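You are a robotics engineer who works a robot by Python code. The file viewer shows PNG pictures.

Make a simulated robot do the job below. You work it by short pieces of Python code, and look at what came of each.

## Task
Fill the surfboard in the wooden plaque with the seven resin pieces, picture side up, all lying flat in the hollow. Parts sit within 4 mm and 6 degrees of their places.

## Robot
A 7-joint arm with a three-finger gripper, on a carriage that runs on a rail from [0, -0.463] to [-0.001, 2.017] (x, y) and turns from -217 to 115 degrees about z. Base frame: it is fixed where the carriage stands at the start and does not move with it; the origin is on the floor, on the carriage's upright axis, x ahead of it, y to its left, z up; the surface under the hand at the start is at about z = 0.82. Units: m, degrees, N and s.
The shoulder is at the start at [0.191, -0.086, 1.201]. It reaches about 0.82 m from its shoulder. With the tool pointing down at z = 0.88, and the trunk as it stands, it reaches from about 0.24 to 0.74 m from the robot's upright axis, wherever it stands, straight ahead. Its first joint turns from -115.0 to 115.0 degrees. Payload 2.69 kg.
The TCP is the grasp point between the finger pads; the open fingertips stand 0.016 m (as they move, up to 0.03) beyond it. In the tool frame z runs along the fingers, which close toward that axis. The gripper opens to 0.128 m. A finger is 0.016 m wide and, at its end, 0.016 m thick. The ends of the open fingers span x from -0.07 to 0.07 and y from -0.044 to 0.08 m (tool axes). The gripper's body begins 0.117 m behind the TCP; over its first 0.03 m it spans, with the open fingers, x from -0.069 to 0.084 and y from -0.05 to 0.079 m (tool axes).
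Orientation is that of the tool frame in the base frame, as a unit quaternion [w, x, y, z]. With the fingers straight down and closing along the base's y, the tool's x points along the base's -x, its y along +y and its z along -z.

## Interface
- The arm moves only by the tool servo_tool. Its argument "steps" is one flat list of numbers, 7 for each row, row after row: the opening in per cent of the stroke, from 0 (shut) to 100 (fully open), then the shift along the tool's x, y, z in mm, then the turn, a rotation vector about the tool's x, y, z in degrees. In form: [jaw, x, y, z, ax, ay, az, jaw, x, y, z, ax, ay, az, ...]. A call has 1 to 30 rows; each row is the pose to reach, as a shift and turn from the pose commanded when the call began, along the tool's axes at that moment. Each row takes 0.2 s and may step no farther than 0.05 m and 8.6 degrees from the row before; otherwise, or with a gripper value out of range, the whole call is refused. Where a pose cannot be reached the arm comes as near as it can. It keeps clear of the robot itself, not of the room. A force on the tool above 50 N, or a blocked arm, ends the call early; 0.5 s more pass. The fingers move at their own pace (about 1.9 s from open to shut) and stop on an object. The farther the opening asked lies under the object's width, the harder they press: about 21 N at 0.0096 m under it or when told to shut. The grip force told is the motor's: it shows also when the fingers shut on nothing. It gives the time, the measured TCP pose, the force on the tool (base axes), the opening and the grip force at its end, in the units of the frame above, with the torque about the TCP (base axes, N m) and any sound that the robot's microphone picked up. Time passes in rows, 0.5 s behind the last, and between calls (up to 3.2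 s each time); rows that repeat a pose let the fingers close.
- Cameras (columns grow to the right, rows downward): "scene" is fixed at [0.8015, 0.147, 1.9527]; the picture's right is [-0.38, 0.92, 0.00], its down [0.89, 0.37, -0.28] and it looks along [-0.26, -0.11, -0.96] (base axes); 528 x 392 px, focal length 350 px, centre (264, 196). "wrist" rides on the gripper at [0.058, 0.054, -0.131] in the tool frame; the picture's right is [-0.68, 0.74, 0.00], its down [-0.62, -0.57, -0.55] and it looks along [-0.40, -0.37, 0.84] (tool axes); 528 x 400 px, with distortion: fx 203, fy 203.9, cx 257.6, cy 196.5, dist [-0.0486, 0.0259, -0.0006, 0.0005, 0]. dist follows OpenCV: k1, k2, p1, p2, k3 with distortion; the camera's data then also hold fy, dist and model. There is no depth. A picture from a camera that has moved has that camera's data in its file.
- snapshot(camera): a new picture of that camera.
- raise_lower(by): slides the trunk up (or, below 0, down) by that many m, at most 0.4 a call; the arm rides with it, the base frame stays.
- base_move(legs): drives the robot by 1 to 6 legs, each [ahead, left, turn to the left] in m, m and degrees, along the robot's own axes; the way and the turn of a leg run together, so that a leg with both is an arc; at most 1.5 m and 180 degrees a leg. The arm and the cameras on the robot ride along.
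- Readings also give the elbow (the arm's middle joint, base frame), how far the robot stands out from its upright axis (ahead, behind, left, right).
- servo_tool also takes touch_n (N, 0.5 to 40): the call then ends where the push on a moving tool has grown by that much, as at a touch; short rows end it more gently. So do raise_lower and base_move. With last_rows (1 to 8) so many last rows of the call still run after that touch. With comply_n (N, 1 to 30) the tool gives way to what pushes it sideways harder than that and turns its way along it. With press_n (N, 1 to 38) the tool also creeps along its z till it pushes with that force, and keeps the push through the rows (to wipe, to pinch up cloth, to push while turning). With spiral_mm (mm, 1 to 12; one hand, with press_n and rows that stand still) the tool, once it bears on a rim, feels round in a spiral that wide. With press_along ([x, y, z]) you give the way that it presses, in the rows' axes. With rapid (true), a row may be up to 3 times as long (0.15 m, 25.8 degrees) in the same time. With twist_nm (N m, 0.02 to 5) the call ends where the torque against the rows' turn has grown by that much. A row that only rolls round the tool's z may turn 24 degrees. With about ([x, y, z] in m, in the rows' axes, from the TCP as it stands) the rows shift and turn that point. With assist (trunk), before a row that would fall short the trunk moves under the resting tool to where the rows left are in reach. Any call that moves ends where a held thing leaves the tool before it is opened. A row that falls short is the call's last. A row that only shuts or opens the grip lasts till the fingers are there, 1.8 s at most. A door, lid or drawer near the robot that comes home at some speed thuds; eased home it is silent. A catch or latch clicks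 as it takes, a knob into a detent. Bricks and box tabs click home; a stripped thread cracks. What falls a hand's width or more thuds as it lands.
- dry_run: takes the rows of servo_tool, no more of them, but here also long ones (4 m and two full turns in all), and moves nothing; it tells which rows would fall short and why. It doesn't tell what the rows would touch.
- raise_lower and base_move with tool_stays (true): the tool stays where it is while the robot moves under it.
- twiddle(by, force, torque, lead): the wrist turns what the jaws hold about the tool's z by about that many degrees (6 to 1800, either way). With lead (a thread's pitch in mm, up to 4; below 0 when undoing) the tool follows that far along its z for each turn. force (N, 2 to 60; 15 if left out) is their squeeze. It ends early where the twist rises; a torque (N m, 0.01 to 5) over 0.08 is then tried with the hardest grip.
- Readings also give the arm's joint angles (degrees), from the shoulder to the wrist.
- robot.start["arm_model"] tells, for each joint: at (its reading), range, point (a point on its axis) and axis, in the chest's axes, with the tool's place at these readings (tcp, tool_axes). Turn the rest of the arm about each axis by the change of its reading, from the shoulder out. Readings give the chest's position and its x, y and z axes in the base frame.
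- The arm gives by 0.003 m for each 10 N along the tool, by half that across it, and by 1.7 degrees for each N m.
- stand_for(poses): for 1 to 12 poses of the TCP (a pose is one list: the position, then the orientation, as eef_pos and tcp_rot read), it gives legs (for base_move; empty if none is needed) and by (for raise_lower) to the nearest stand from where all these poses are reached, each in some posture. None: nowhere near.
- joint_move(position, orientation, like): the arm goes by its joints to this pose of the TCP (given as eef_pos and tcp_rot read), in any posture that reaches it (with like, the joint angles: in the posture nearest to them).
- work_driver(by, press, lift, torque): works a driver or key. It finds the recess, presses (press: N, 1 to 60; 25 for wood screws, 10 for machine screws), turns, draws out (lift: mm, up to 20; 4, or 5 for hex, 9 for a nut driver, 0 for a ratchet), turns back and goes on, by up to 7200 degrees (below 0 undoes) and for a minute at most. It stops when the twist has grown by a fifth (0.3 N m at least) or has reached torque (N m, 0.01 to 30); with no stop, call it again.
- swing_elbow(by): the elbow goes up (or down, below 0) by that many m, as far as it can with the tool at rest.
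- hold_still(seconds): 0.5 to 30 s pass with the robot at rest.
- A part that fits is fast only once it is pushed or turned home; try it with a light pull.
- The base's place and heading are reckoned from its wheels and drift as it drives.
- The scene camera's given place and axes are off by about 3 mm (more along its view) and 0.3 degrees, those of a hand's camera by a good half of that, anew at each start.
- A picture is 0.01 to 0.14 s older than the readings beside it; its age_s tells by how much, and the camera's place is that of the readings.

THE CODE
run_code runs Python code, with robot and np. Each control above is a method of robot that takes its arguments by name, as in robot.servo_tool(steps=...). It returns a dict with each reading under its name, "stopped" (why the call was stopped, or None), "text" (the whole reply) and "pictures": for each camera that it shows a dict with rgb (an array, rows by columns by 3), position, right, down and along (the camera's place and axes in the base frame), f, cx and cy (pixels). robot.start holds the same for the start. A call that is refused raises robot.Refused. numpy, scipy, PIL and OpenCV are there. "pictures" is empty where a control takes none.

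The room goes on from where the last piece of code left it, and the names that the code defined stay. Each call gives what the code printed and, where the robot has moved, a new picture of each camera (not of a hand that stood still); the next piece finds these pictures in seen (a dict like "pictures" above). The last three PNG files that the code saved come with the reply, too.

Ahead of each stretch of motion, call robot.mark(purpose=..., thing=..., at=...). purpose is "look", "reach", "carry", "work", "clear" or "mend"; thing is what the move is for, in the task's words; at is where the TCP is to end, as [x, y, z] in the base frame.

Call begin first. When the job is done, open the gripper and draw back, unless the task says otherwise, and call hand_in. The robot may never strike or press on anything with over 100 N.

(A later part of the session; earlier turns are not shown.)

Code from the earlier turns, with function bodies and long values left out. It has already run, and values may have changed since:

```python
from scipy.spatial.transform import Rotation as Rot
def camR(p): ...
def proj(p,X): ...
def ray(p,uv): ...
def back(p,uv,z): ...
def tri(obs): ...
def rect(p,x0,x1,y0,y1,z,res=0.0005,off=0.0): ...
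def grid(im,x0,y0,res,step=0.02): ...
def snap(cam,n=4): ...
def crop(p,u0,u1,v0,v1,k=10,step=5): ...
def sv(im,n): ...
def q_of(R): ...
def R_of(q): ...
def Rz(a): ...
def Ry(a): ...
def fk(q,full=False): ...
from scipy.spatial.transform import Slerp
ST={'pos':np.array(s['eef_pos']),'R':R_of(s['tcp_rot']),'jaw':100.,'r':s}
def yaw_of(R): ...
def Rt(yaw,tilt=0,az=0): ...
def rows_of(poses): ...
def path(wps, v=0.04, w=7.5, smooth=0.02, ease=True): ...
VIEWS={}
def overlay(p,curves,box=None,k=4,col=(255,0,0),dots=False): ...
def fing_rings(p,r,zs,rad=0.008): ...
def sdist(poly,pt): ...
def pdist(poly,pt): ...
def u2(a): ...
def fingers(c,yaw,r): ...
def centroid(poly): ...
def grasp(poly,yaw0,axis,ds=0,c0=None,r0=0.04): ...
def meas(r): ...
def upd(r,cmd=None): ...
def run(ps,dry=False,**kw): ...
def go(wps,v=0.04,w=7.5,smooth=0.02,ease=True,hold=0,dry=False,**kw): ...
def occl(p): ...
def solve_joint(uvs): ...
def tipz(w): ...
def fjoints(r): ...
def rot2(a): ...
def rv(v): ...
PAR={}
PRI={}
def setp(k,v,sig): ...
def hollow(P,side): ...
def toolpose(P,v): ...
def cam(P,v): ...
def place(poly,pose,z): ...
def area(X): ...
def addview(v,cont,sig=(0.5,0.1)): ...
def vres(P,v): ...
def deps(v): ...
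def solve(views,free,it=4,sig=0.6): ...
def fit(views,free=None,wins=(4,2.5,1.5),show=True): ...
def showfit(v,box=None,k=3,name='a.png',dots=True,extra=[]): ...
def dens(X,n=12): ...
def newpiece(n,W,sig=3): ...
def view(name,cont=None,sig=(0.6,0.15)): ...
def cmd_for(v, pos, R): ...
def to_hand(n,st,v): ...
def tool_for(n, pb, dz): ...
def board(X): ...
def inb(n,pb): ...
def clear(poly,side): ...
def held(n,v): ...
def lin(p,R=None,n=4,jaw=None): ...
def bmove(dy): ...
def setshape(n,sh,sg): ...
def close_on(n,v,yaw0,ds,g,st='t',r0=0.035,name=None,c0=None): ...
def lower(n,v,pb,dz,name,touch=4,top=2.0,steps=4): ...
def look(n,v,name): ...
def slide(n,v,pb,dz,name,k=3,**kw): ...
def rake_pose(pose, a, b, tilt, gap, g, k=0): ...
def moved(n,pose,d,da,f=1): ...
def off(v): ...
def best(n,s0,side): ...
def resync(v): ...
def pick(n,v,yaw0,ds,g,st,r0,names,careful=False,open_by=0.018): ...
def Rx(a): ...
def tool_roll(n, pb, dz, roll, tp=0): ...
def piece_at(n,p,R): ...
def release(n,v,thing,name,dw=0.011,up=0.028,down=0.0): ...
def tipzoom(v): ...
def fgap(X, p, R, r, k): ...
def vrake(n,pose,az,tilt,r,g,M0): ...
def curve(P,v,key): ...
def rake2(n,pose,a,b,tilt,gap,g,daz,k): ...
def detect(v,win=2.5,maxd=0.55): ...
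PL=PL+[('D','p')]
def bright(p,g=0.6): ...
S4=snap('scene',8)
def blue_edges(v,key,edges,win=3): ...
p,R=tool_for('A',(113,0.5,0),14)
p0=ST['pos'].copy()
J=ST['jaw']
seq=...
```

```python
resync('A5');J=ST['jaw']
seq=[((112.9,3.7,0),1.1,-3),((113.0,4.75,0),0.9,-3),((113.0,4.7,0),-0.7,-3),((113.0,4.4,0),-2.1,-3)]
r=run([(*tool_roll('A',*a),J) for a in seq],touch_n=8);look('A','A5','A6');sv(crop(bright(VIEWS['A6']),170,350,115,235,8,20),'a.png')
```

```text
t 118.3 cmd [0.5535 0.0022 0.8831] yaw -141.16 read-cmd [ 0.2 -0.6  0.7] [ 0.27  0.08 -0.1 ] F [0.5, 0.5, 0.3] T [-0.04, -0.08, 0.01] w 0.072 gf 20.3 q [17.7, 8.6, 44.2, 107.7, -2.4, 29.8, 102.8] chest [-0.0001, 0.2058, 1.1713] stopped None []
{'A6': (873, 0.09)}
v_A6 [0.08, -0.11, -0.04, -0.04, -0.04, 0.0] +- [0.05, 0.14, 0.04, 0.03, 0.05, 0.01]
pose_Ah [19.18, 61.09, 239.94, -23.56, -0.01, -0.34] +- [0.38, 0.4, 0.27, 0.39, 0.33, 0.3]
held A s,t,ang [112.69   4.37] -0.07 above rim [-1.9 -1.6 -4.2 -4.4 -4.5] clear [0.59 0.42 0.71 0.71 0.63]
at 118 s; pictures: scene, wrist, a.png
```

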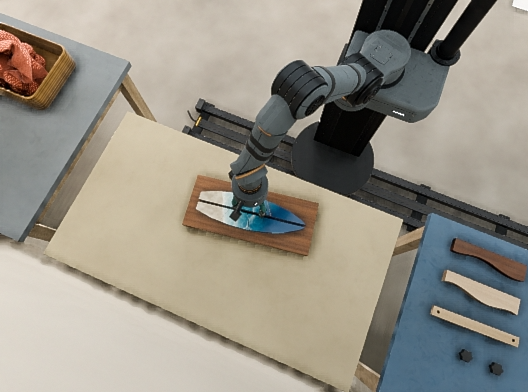

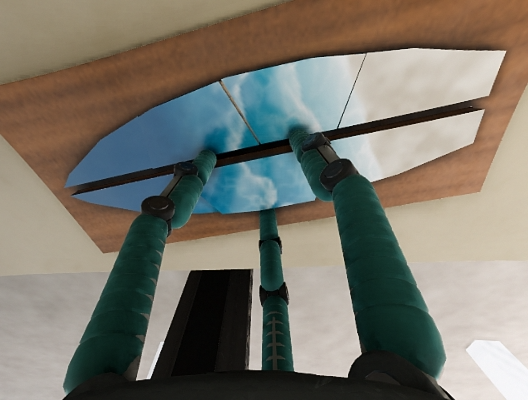

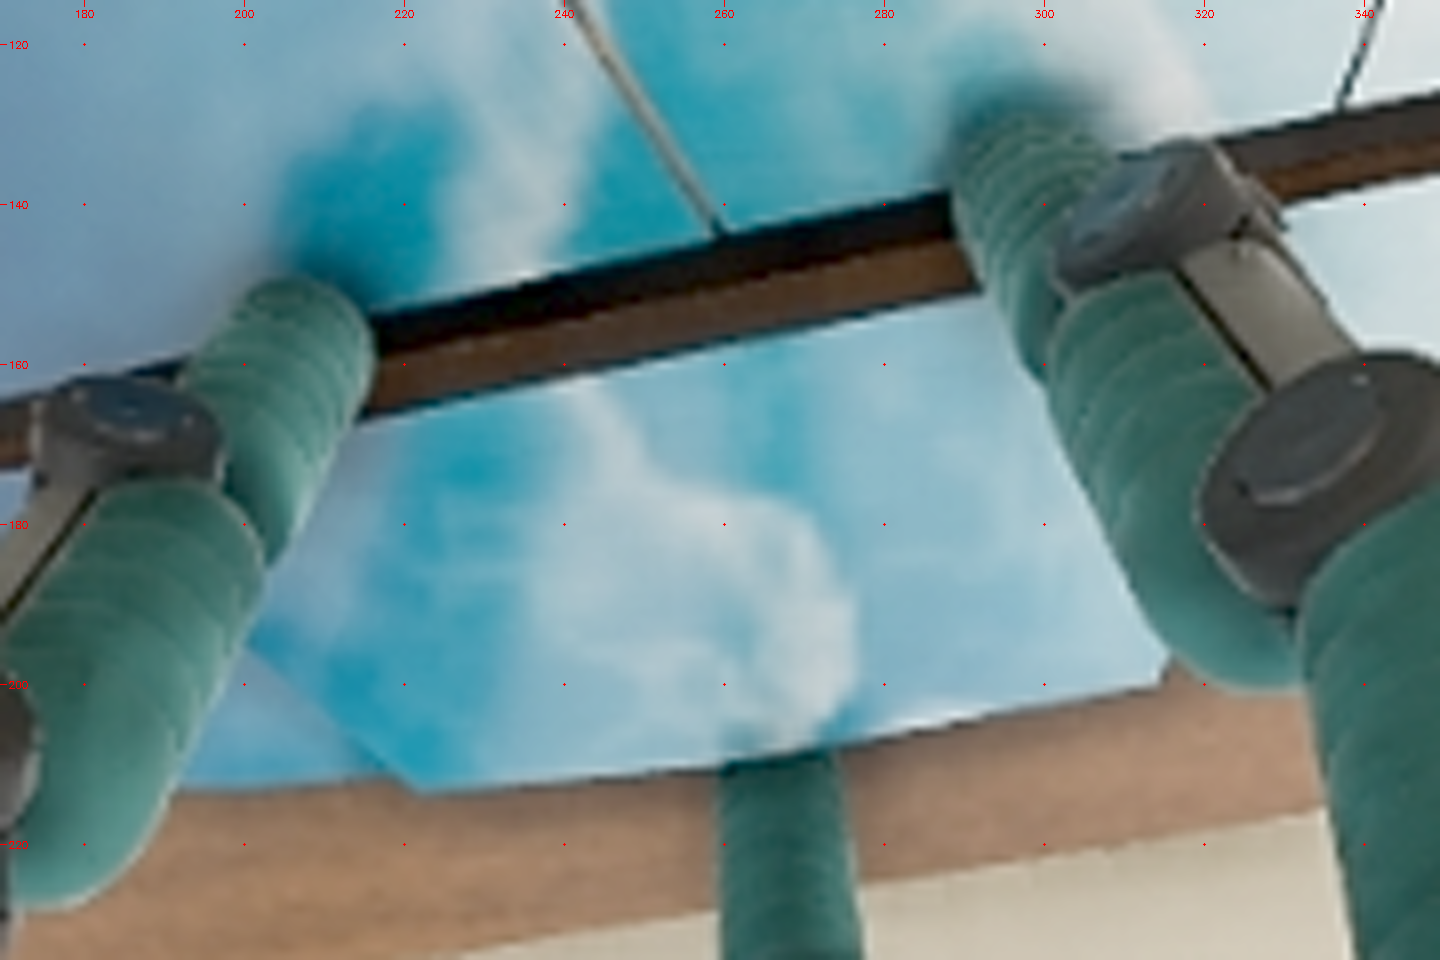

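```python
setp('pose_Ap',[112.8,4.3,0,0],[1.5,1,1,.05]);resync('A6')
p0=ST['pos'].copy();R0=ST['R'];R1=Rt(yaw_of(R0));j=(ST['r']['gripper_width']+0.009)/0.00128;Rm=Slerp([0,1],Rot.from_matrix([R0,R1]))(0.5).as_matrix()
robot.mark(purpose='clear',thing='long light-blue middle resin piece',at=[float(a) for a in p0+[0,0,0.075]])
r=run([(p0,R0,j),(p0+[0,0,0.006],R0,j+3),(p0+[0,0,0.025],R0,78),(p0+[0,0,0.052],Rm,89),(p0+[0,0,0.075],R1,100)])
PL=PL+[('A','p')];view('A7',PL,(1,0.2));fit(['A7'],['v_A7','pose_Ap'],wins=(3,1.5,1.5));showfit('A7',(80,480,40,220),4,dots=False);sv(crop(bright(VIEWS['A7'],0.8),100,430,50,200,5,100),'b.png')
```

```text
t 119.9 cmd [0.5537 0.0018 0.9584] yaw -141.21 read-cmd [-0.8 -0.2  0.8] [ 0.15 -0.1   0.07] F [0.4, 0.3, 0.1] T [-0.01, -0.01, 0.01] w 0.1276 gf 0.0 q [17.2, 7.8, 35.0, 102.2, -12.8, 49.8, 103.0] chest [-0.0003, 0.2059, 1.1712] stopped None []
{'A7': (652, 0.1)}
v_A7 [0.16, 0.18, -0.11, 0.09, -0.19, -0.01] +- [0.18, 0.28, 0.1, 0.06, 0.08, 0.02]
pose_Ap [113.2, 4.84, -0.17, 0.0] +- [0.68, 0.21, 0.17, 0.05]
at 120 s; pictures: scene, wrist, a.png, b.png
```

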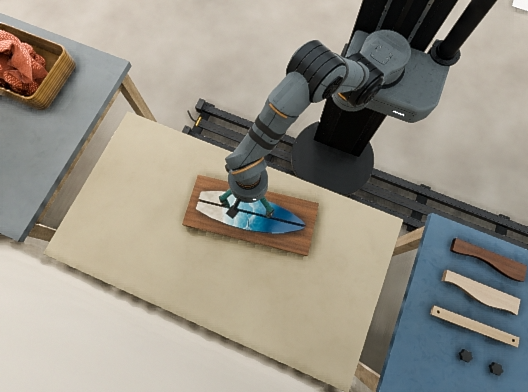

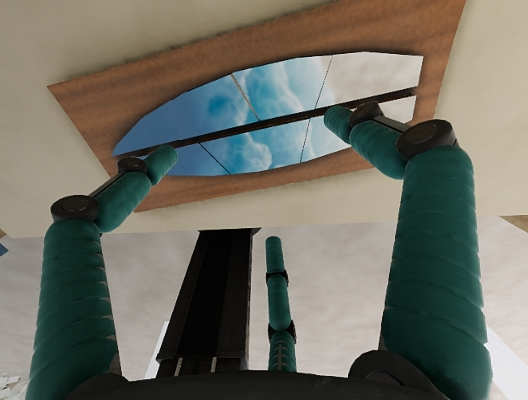

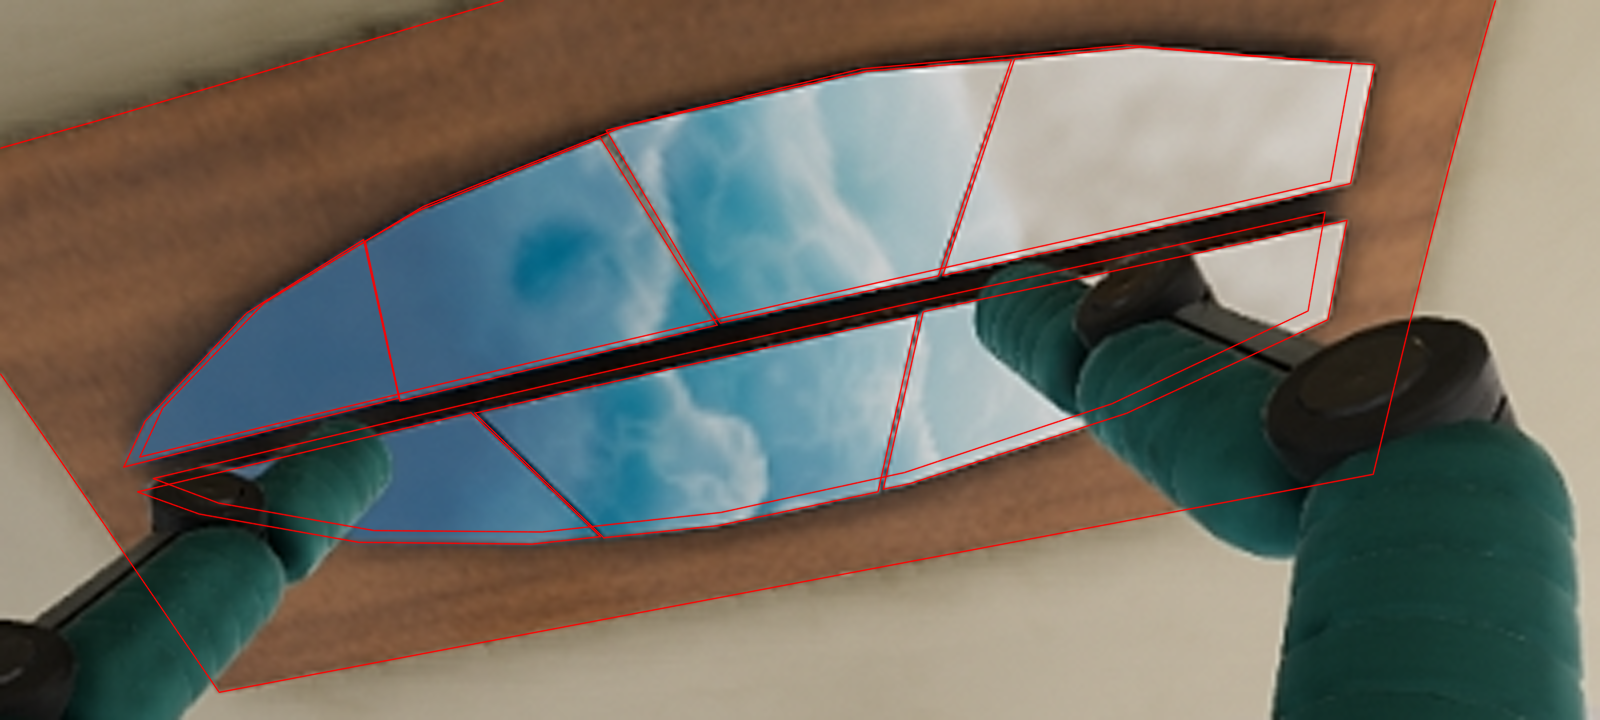

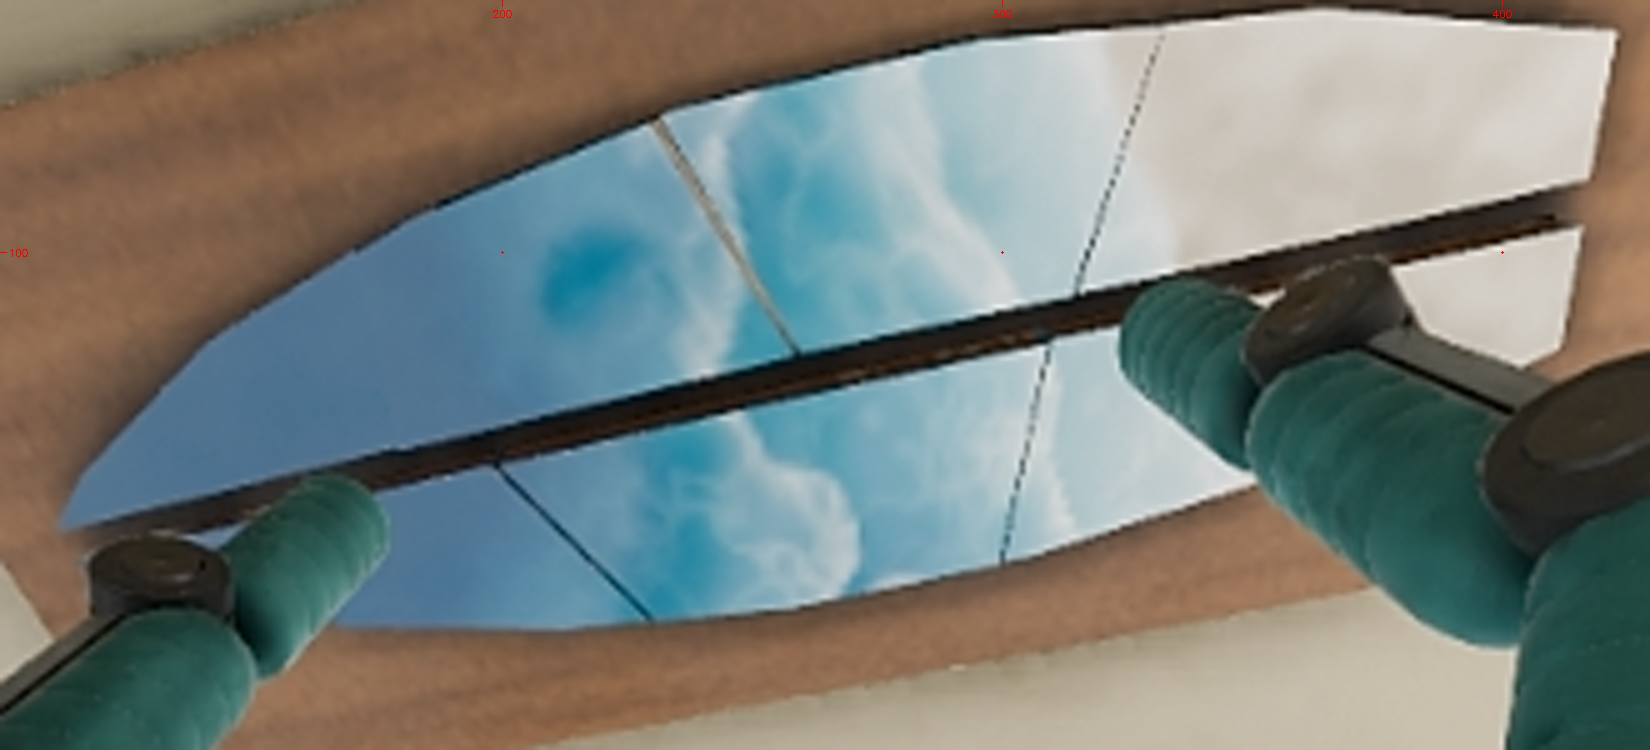

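```python
resync('A7');robot.mark(purpose='clear',thing='wooden plaque',at=[0.53,0.0,1.04])
r=go([([0.53,0.0,1.04],ST['R'],100)],v=0.03)
view('Z',PL,(1,0.2));fit(['Z'],['v_Z'],show=False)
S5=snap('scene',8);VIEWS['S5']=S5
for n in 'BGCFEAD': setp('pose_'+n+'p',[*PAR['pose_'+n+'p'][:3],0,0,0],[1,.5,.5,3,3,3])
vs=['A4','A5','A7','Z','D5','D2','E8','E5','E0','G6']
fit(vs,['v_'+v for v in vs]+['pose_'+n+'p' for n in 'BGCFEAD'],wins=(1.5,),show=('pose',))
sv(crop(bright(VIEWS['Z'],0.8),110,410,30,170,5,100),'a.png');sv(crop(S5,170,330,165,265,9,100),'b.png')
print(np.abs(S5['rgb'][225:260,230:320].astype(int)-S4['rgb'][225:260,230:320]).mean())
```

```text
t 121.1 cmd [0.53 0.   1.04] yaw -141.19 read-cmd [-0.3 -0.3 -0.5] [0.01 0.02 0.04] F [0.6, 0.2, 0.0] T [0.02, 0.0, 0.0] w 0.1276 gf 0.2 q [18.7, 7.6, 22.8, 101.5, -17.4, 65.1, 97.1] chest [-0.0002, 0.206, 1.1712] stopped None []
{'A4': (805, 0.07), 'A5': (863, 0.08), 'A7': (652, 0.09), 'Z': (563, 0.1), 'D5': (723, 0.09), 'D2': (389, 0.15), 'E8': (515, 0.08), 'E5': (531, 0.07), 'E0': (495, 0.1), 'G6': (416, 0.13)}
pose_Bp [1.35, -4.17, 0.06, 0.09, 0.04, 0.38] +- [0.17, 0.09, 0.07, 0.16, 0.14, 0.41]
pose_Gp [106.89, -4.13, -0.45, -0.02, 0.11, 0.36] +- [0.17, 0.05, 0.07, 0.14, 0.25, 0.3]
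pose_Cp [168.14, -4.4, 0.38, -0.08, -0.34, -0.08] +- [0.2, 0.1, 0.12, 0.2, 0.29, 0.36]
pose_Fp [263.43, -4.77, 0.25, -0.06, 0.29, 0.16] +- [0.3, 0.1, 0.08, 0.22, 0.23, 0.44]
pose_Ep [0.61, 4.59, -0.15, 0.11, -0.07, -0.05] +- [0.31, 0.15, 0.11, 0.31, 0.25, 0.27]
pose_Ap [113.33, 4.88, -0.15, -0.15, -0.19, 0.29] +- [0.58, 0.39, 0.31, 1.23, 1.1, 0.92]
pose_Dp [244.29, 3.87, 0.13, 0.39, -0.21, -0.02] +- [0.53, 0.32, 0.22, 0.62, 0.56, 0.87]
7.164126984126984
at 121 s; pictures: scene, wrist, a.png, b.png
```

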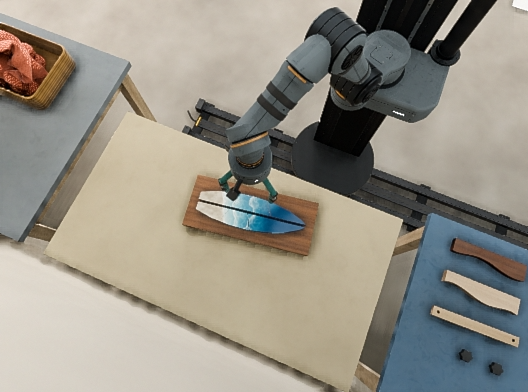

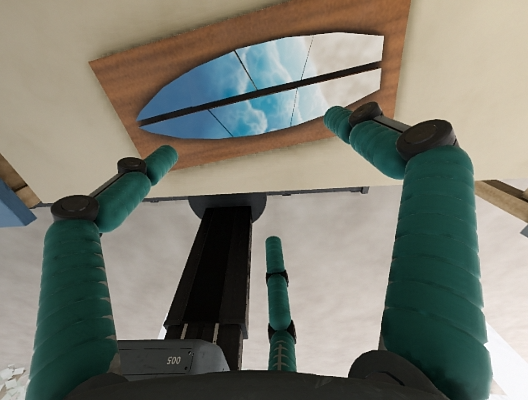

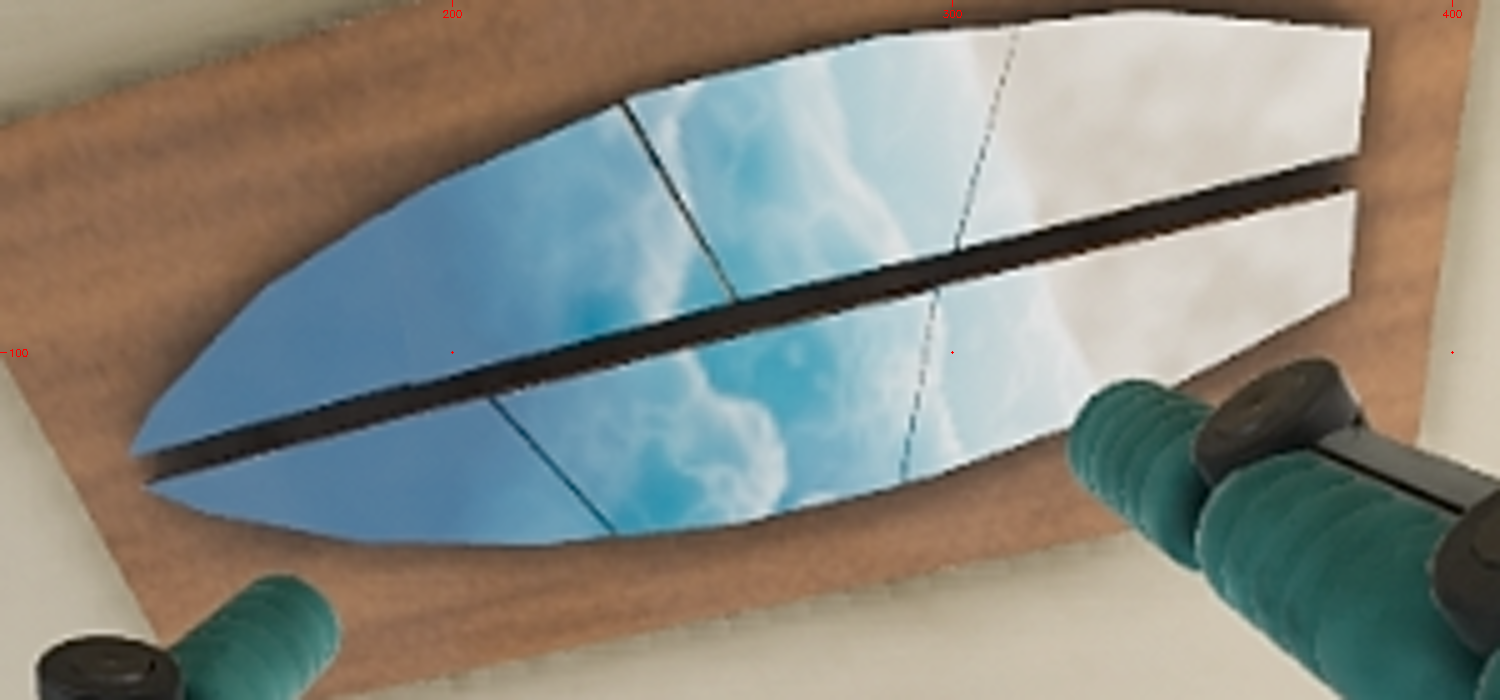

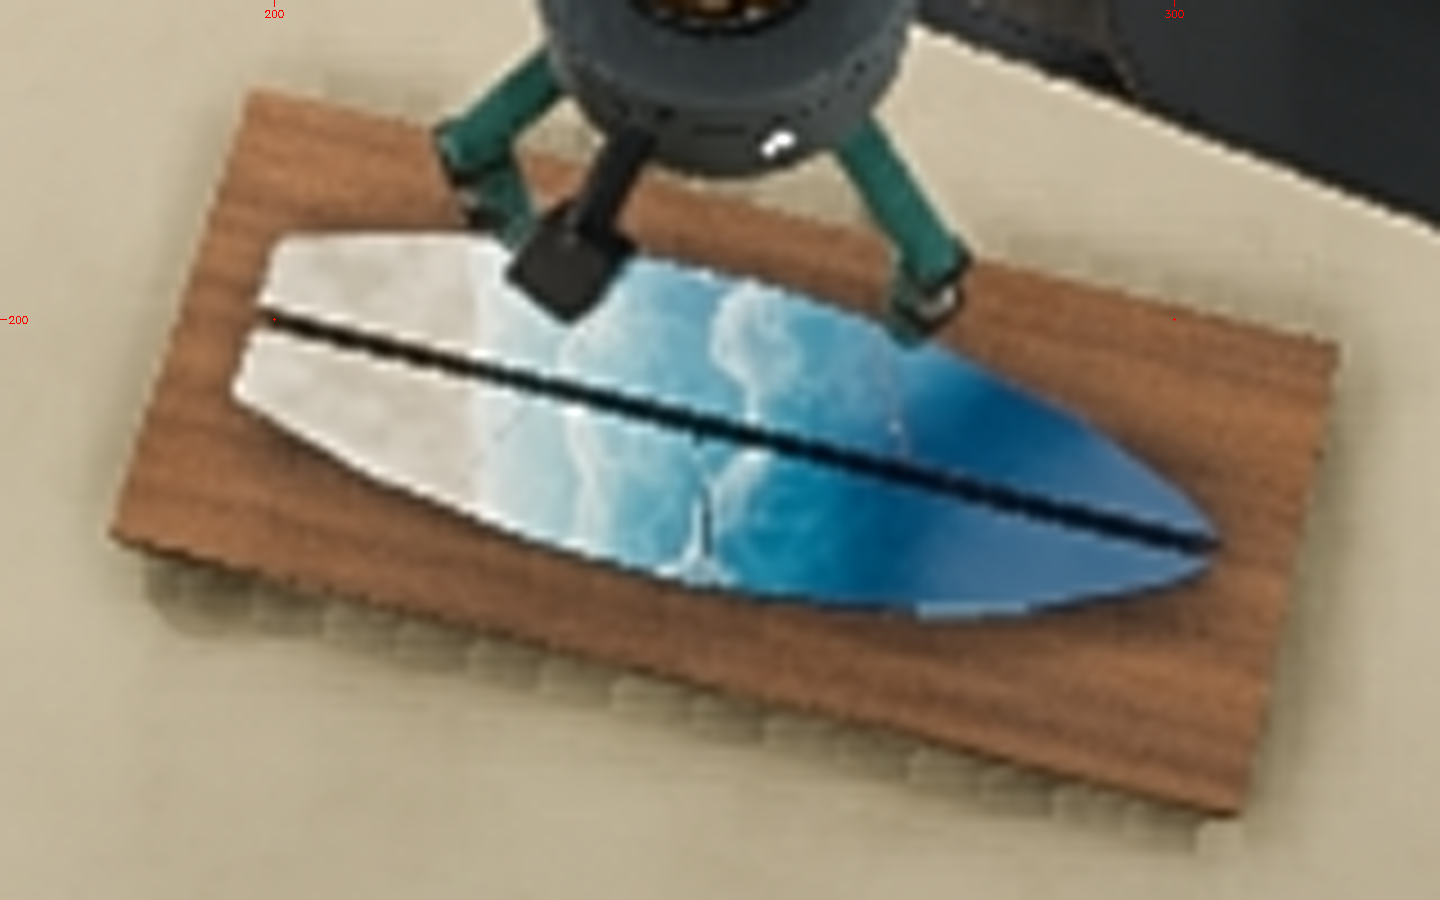

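Request:
hand_in()

```text
Handed in.
```

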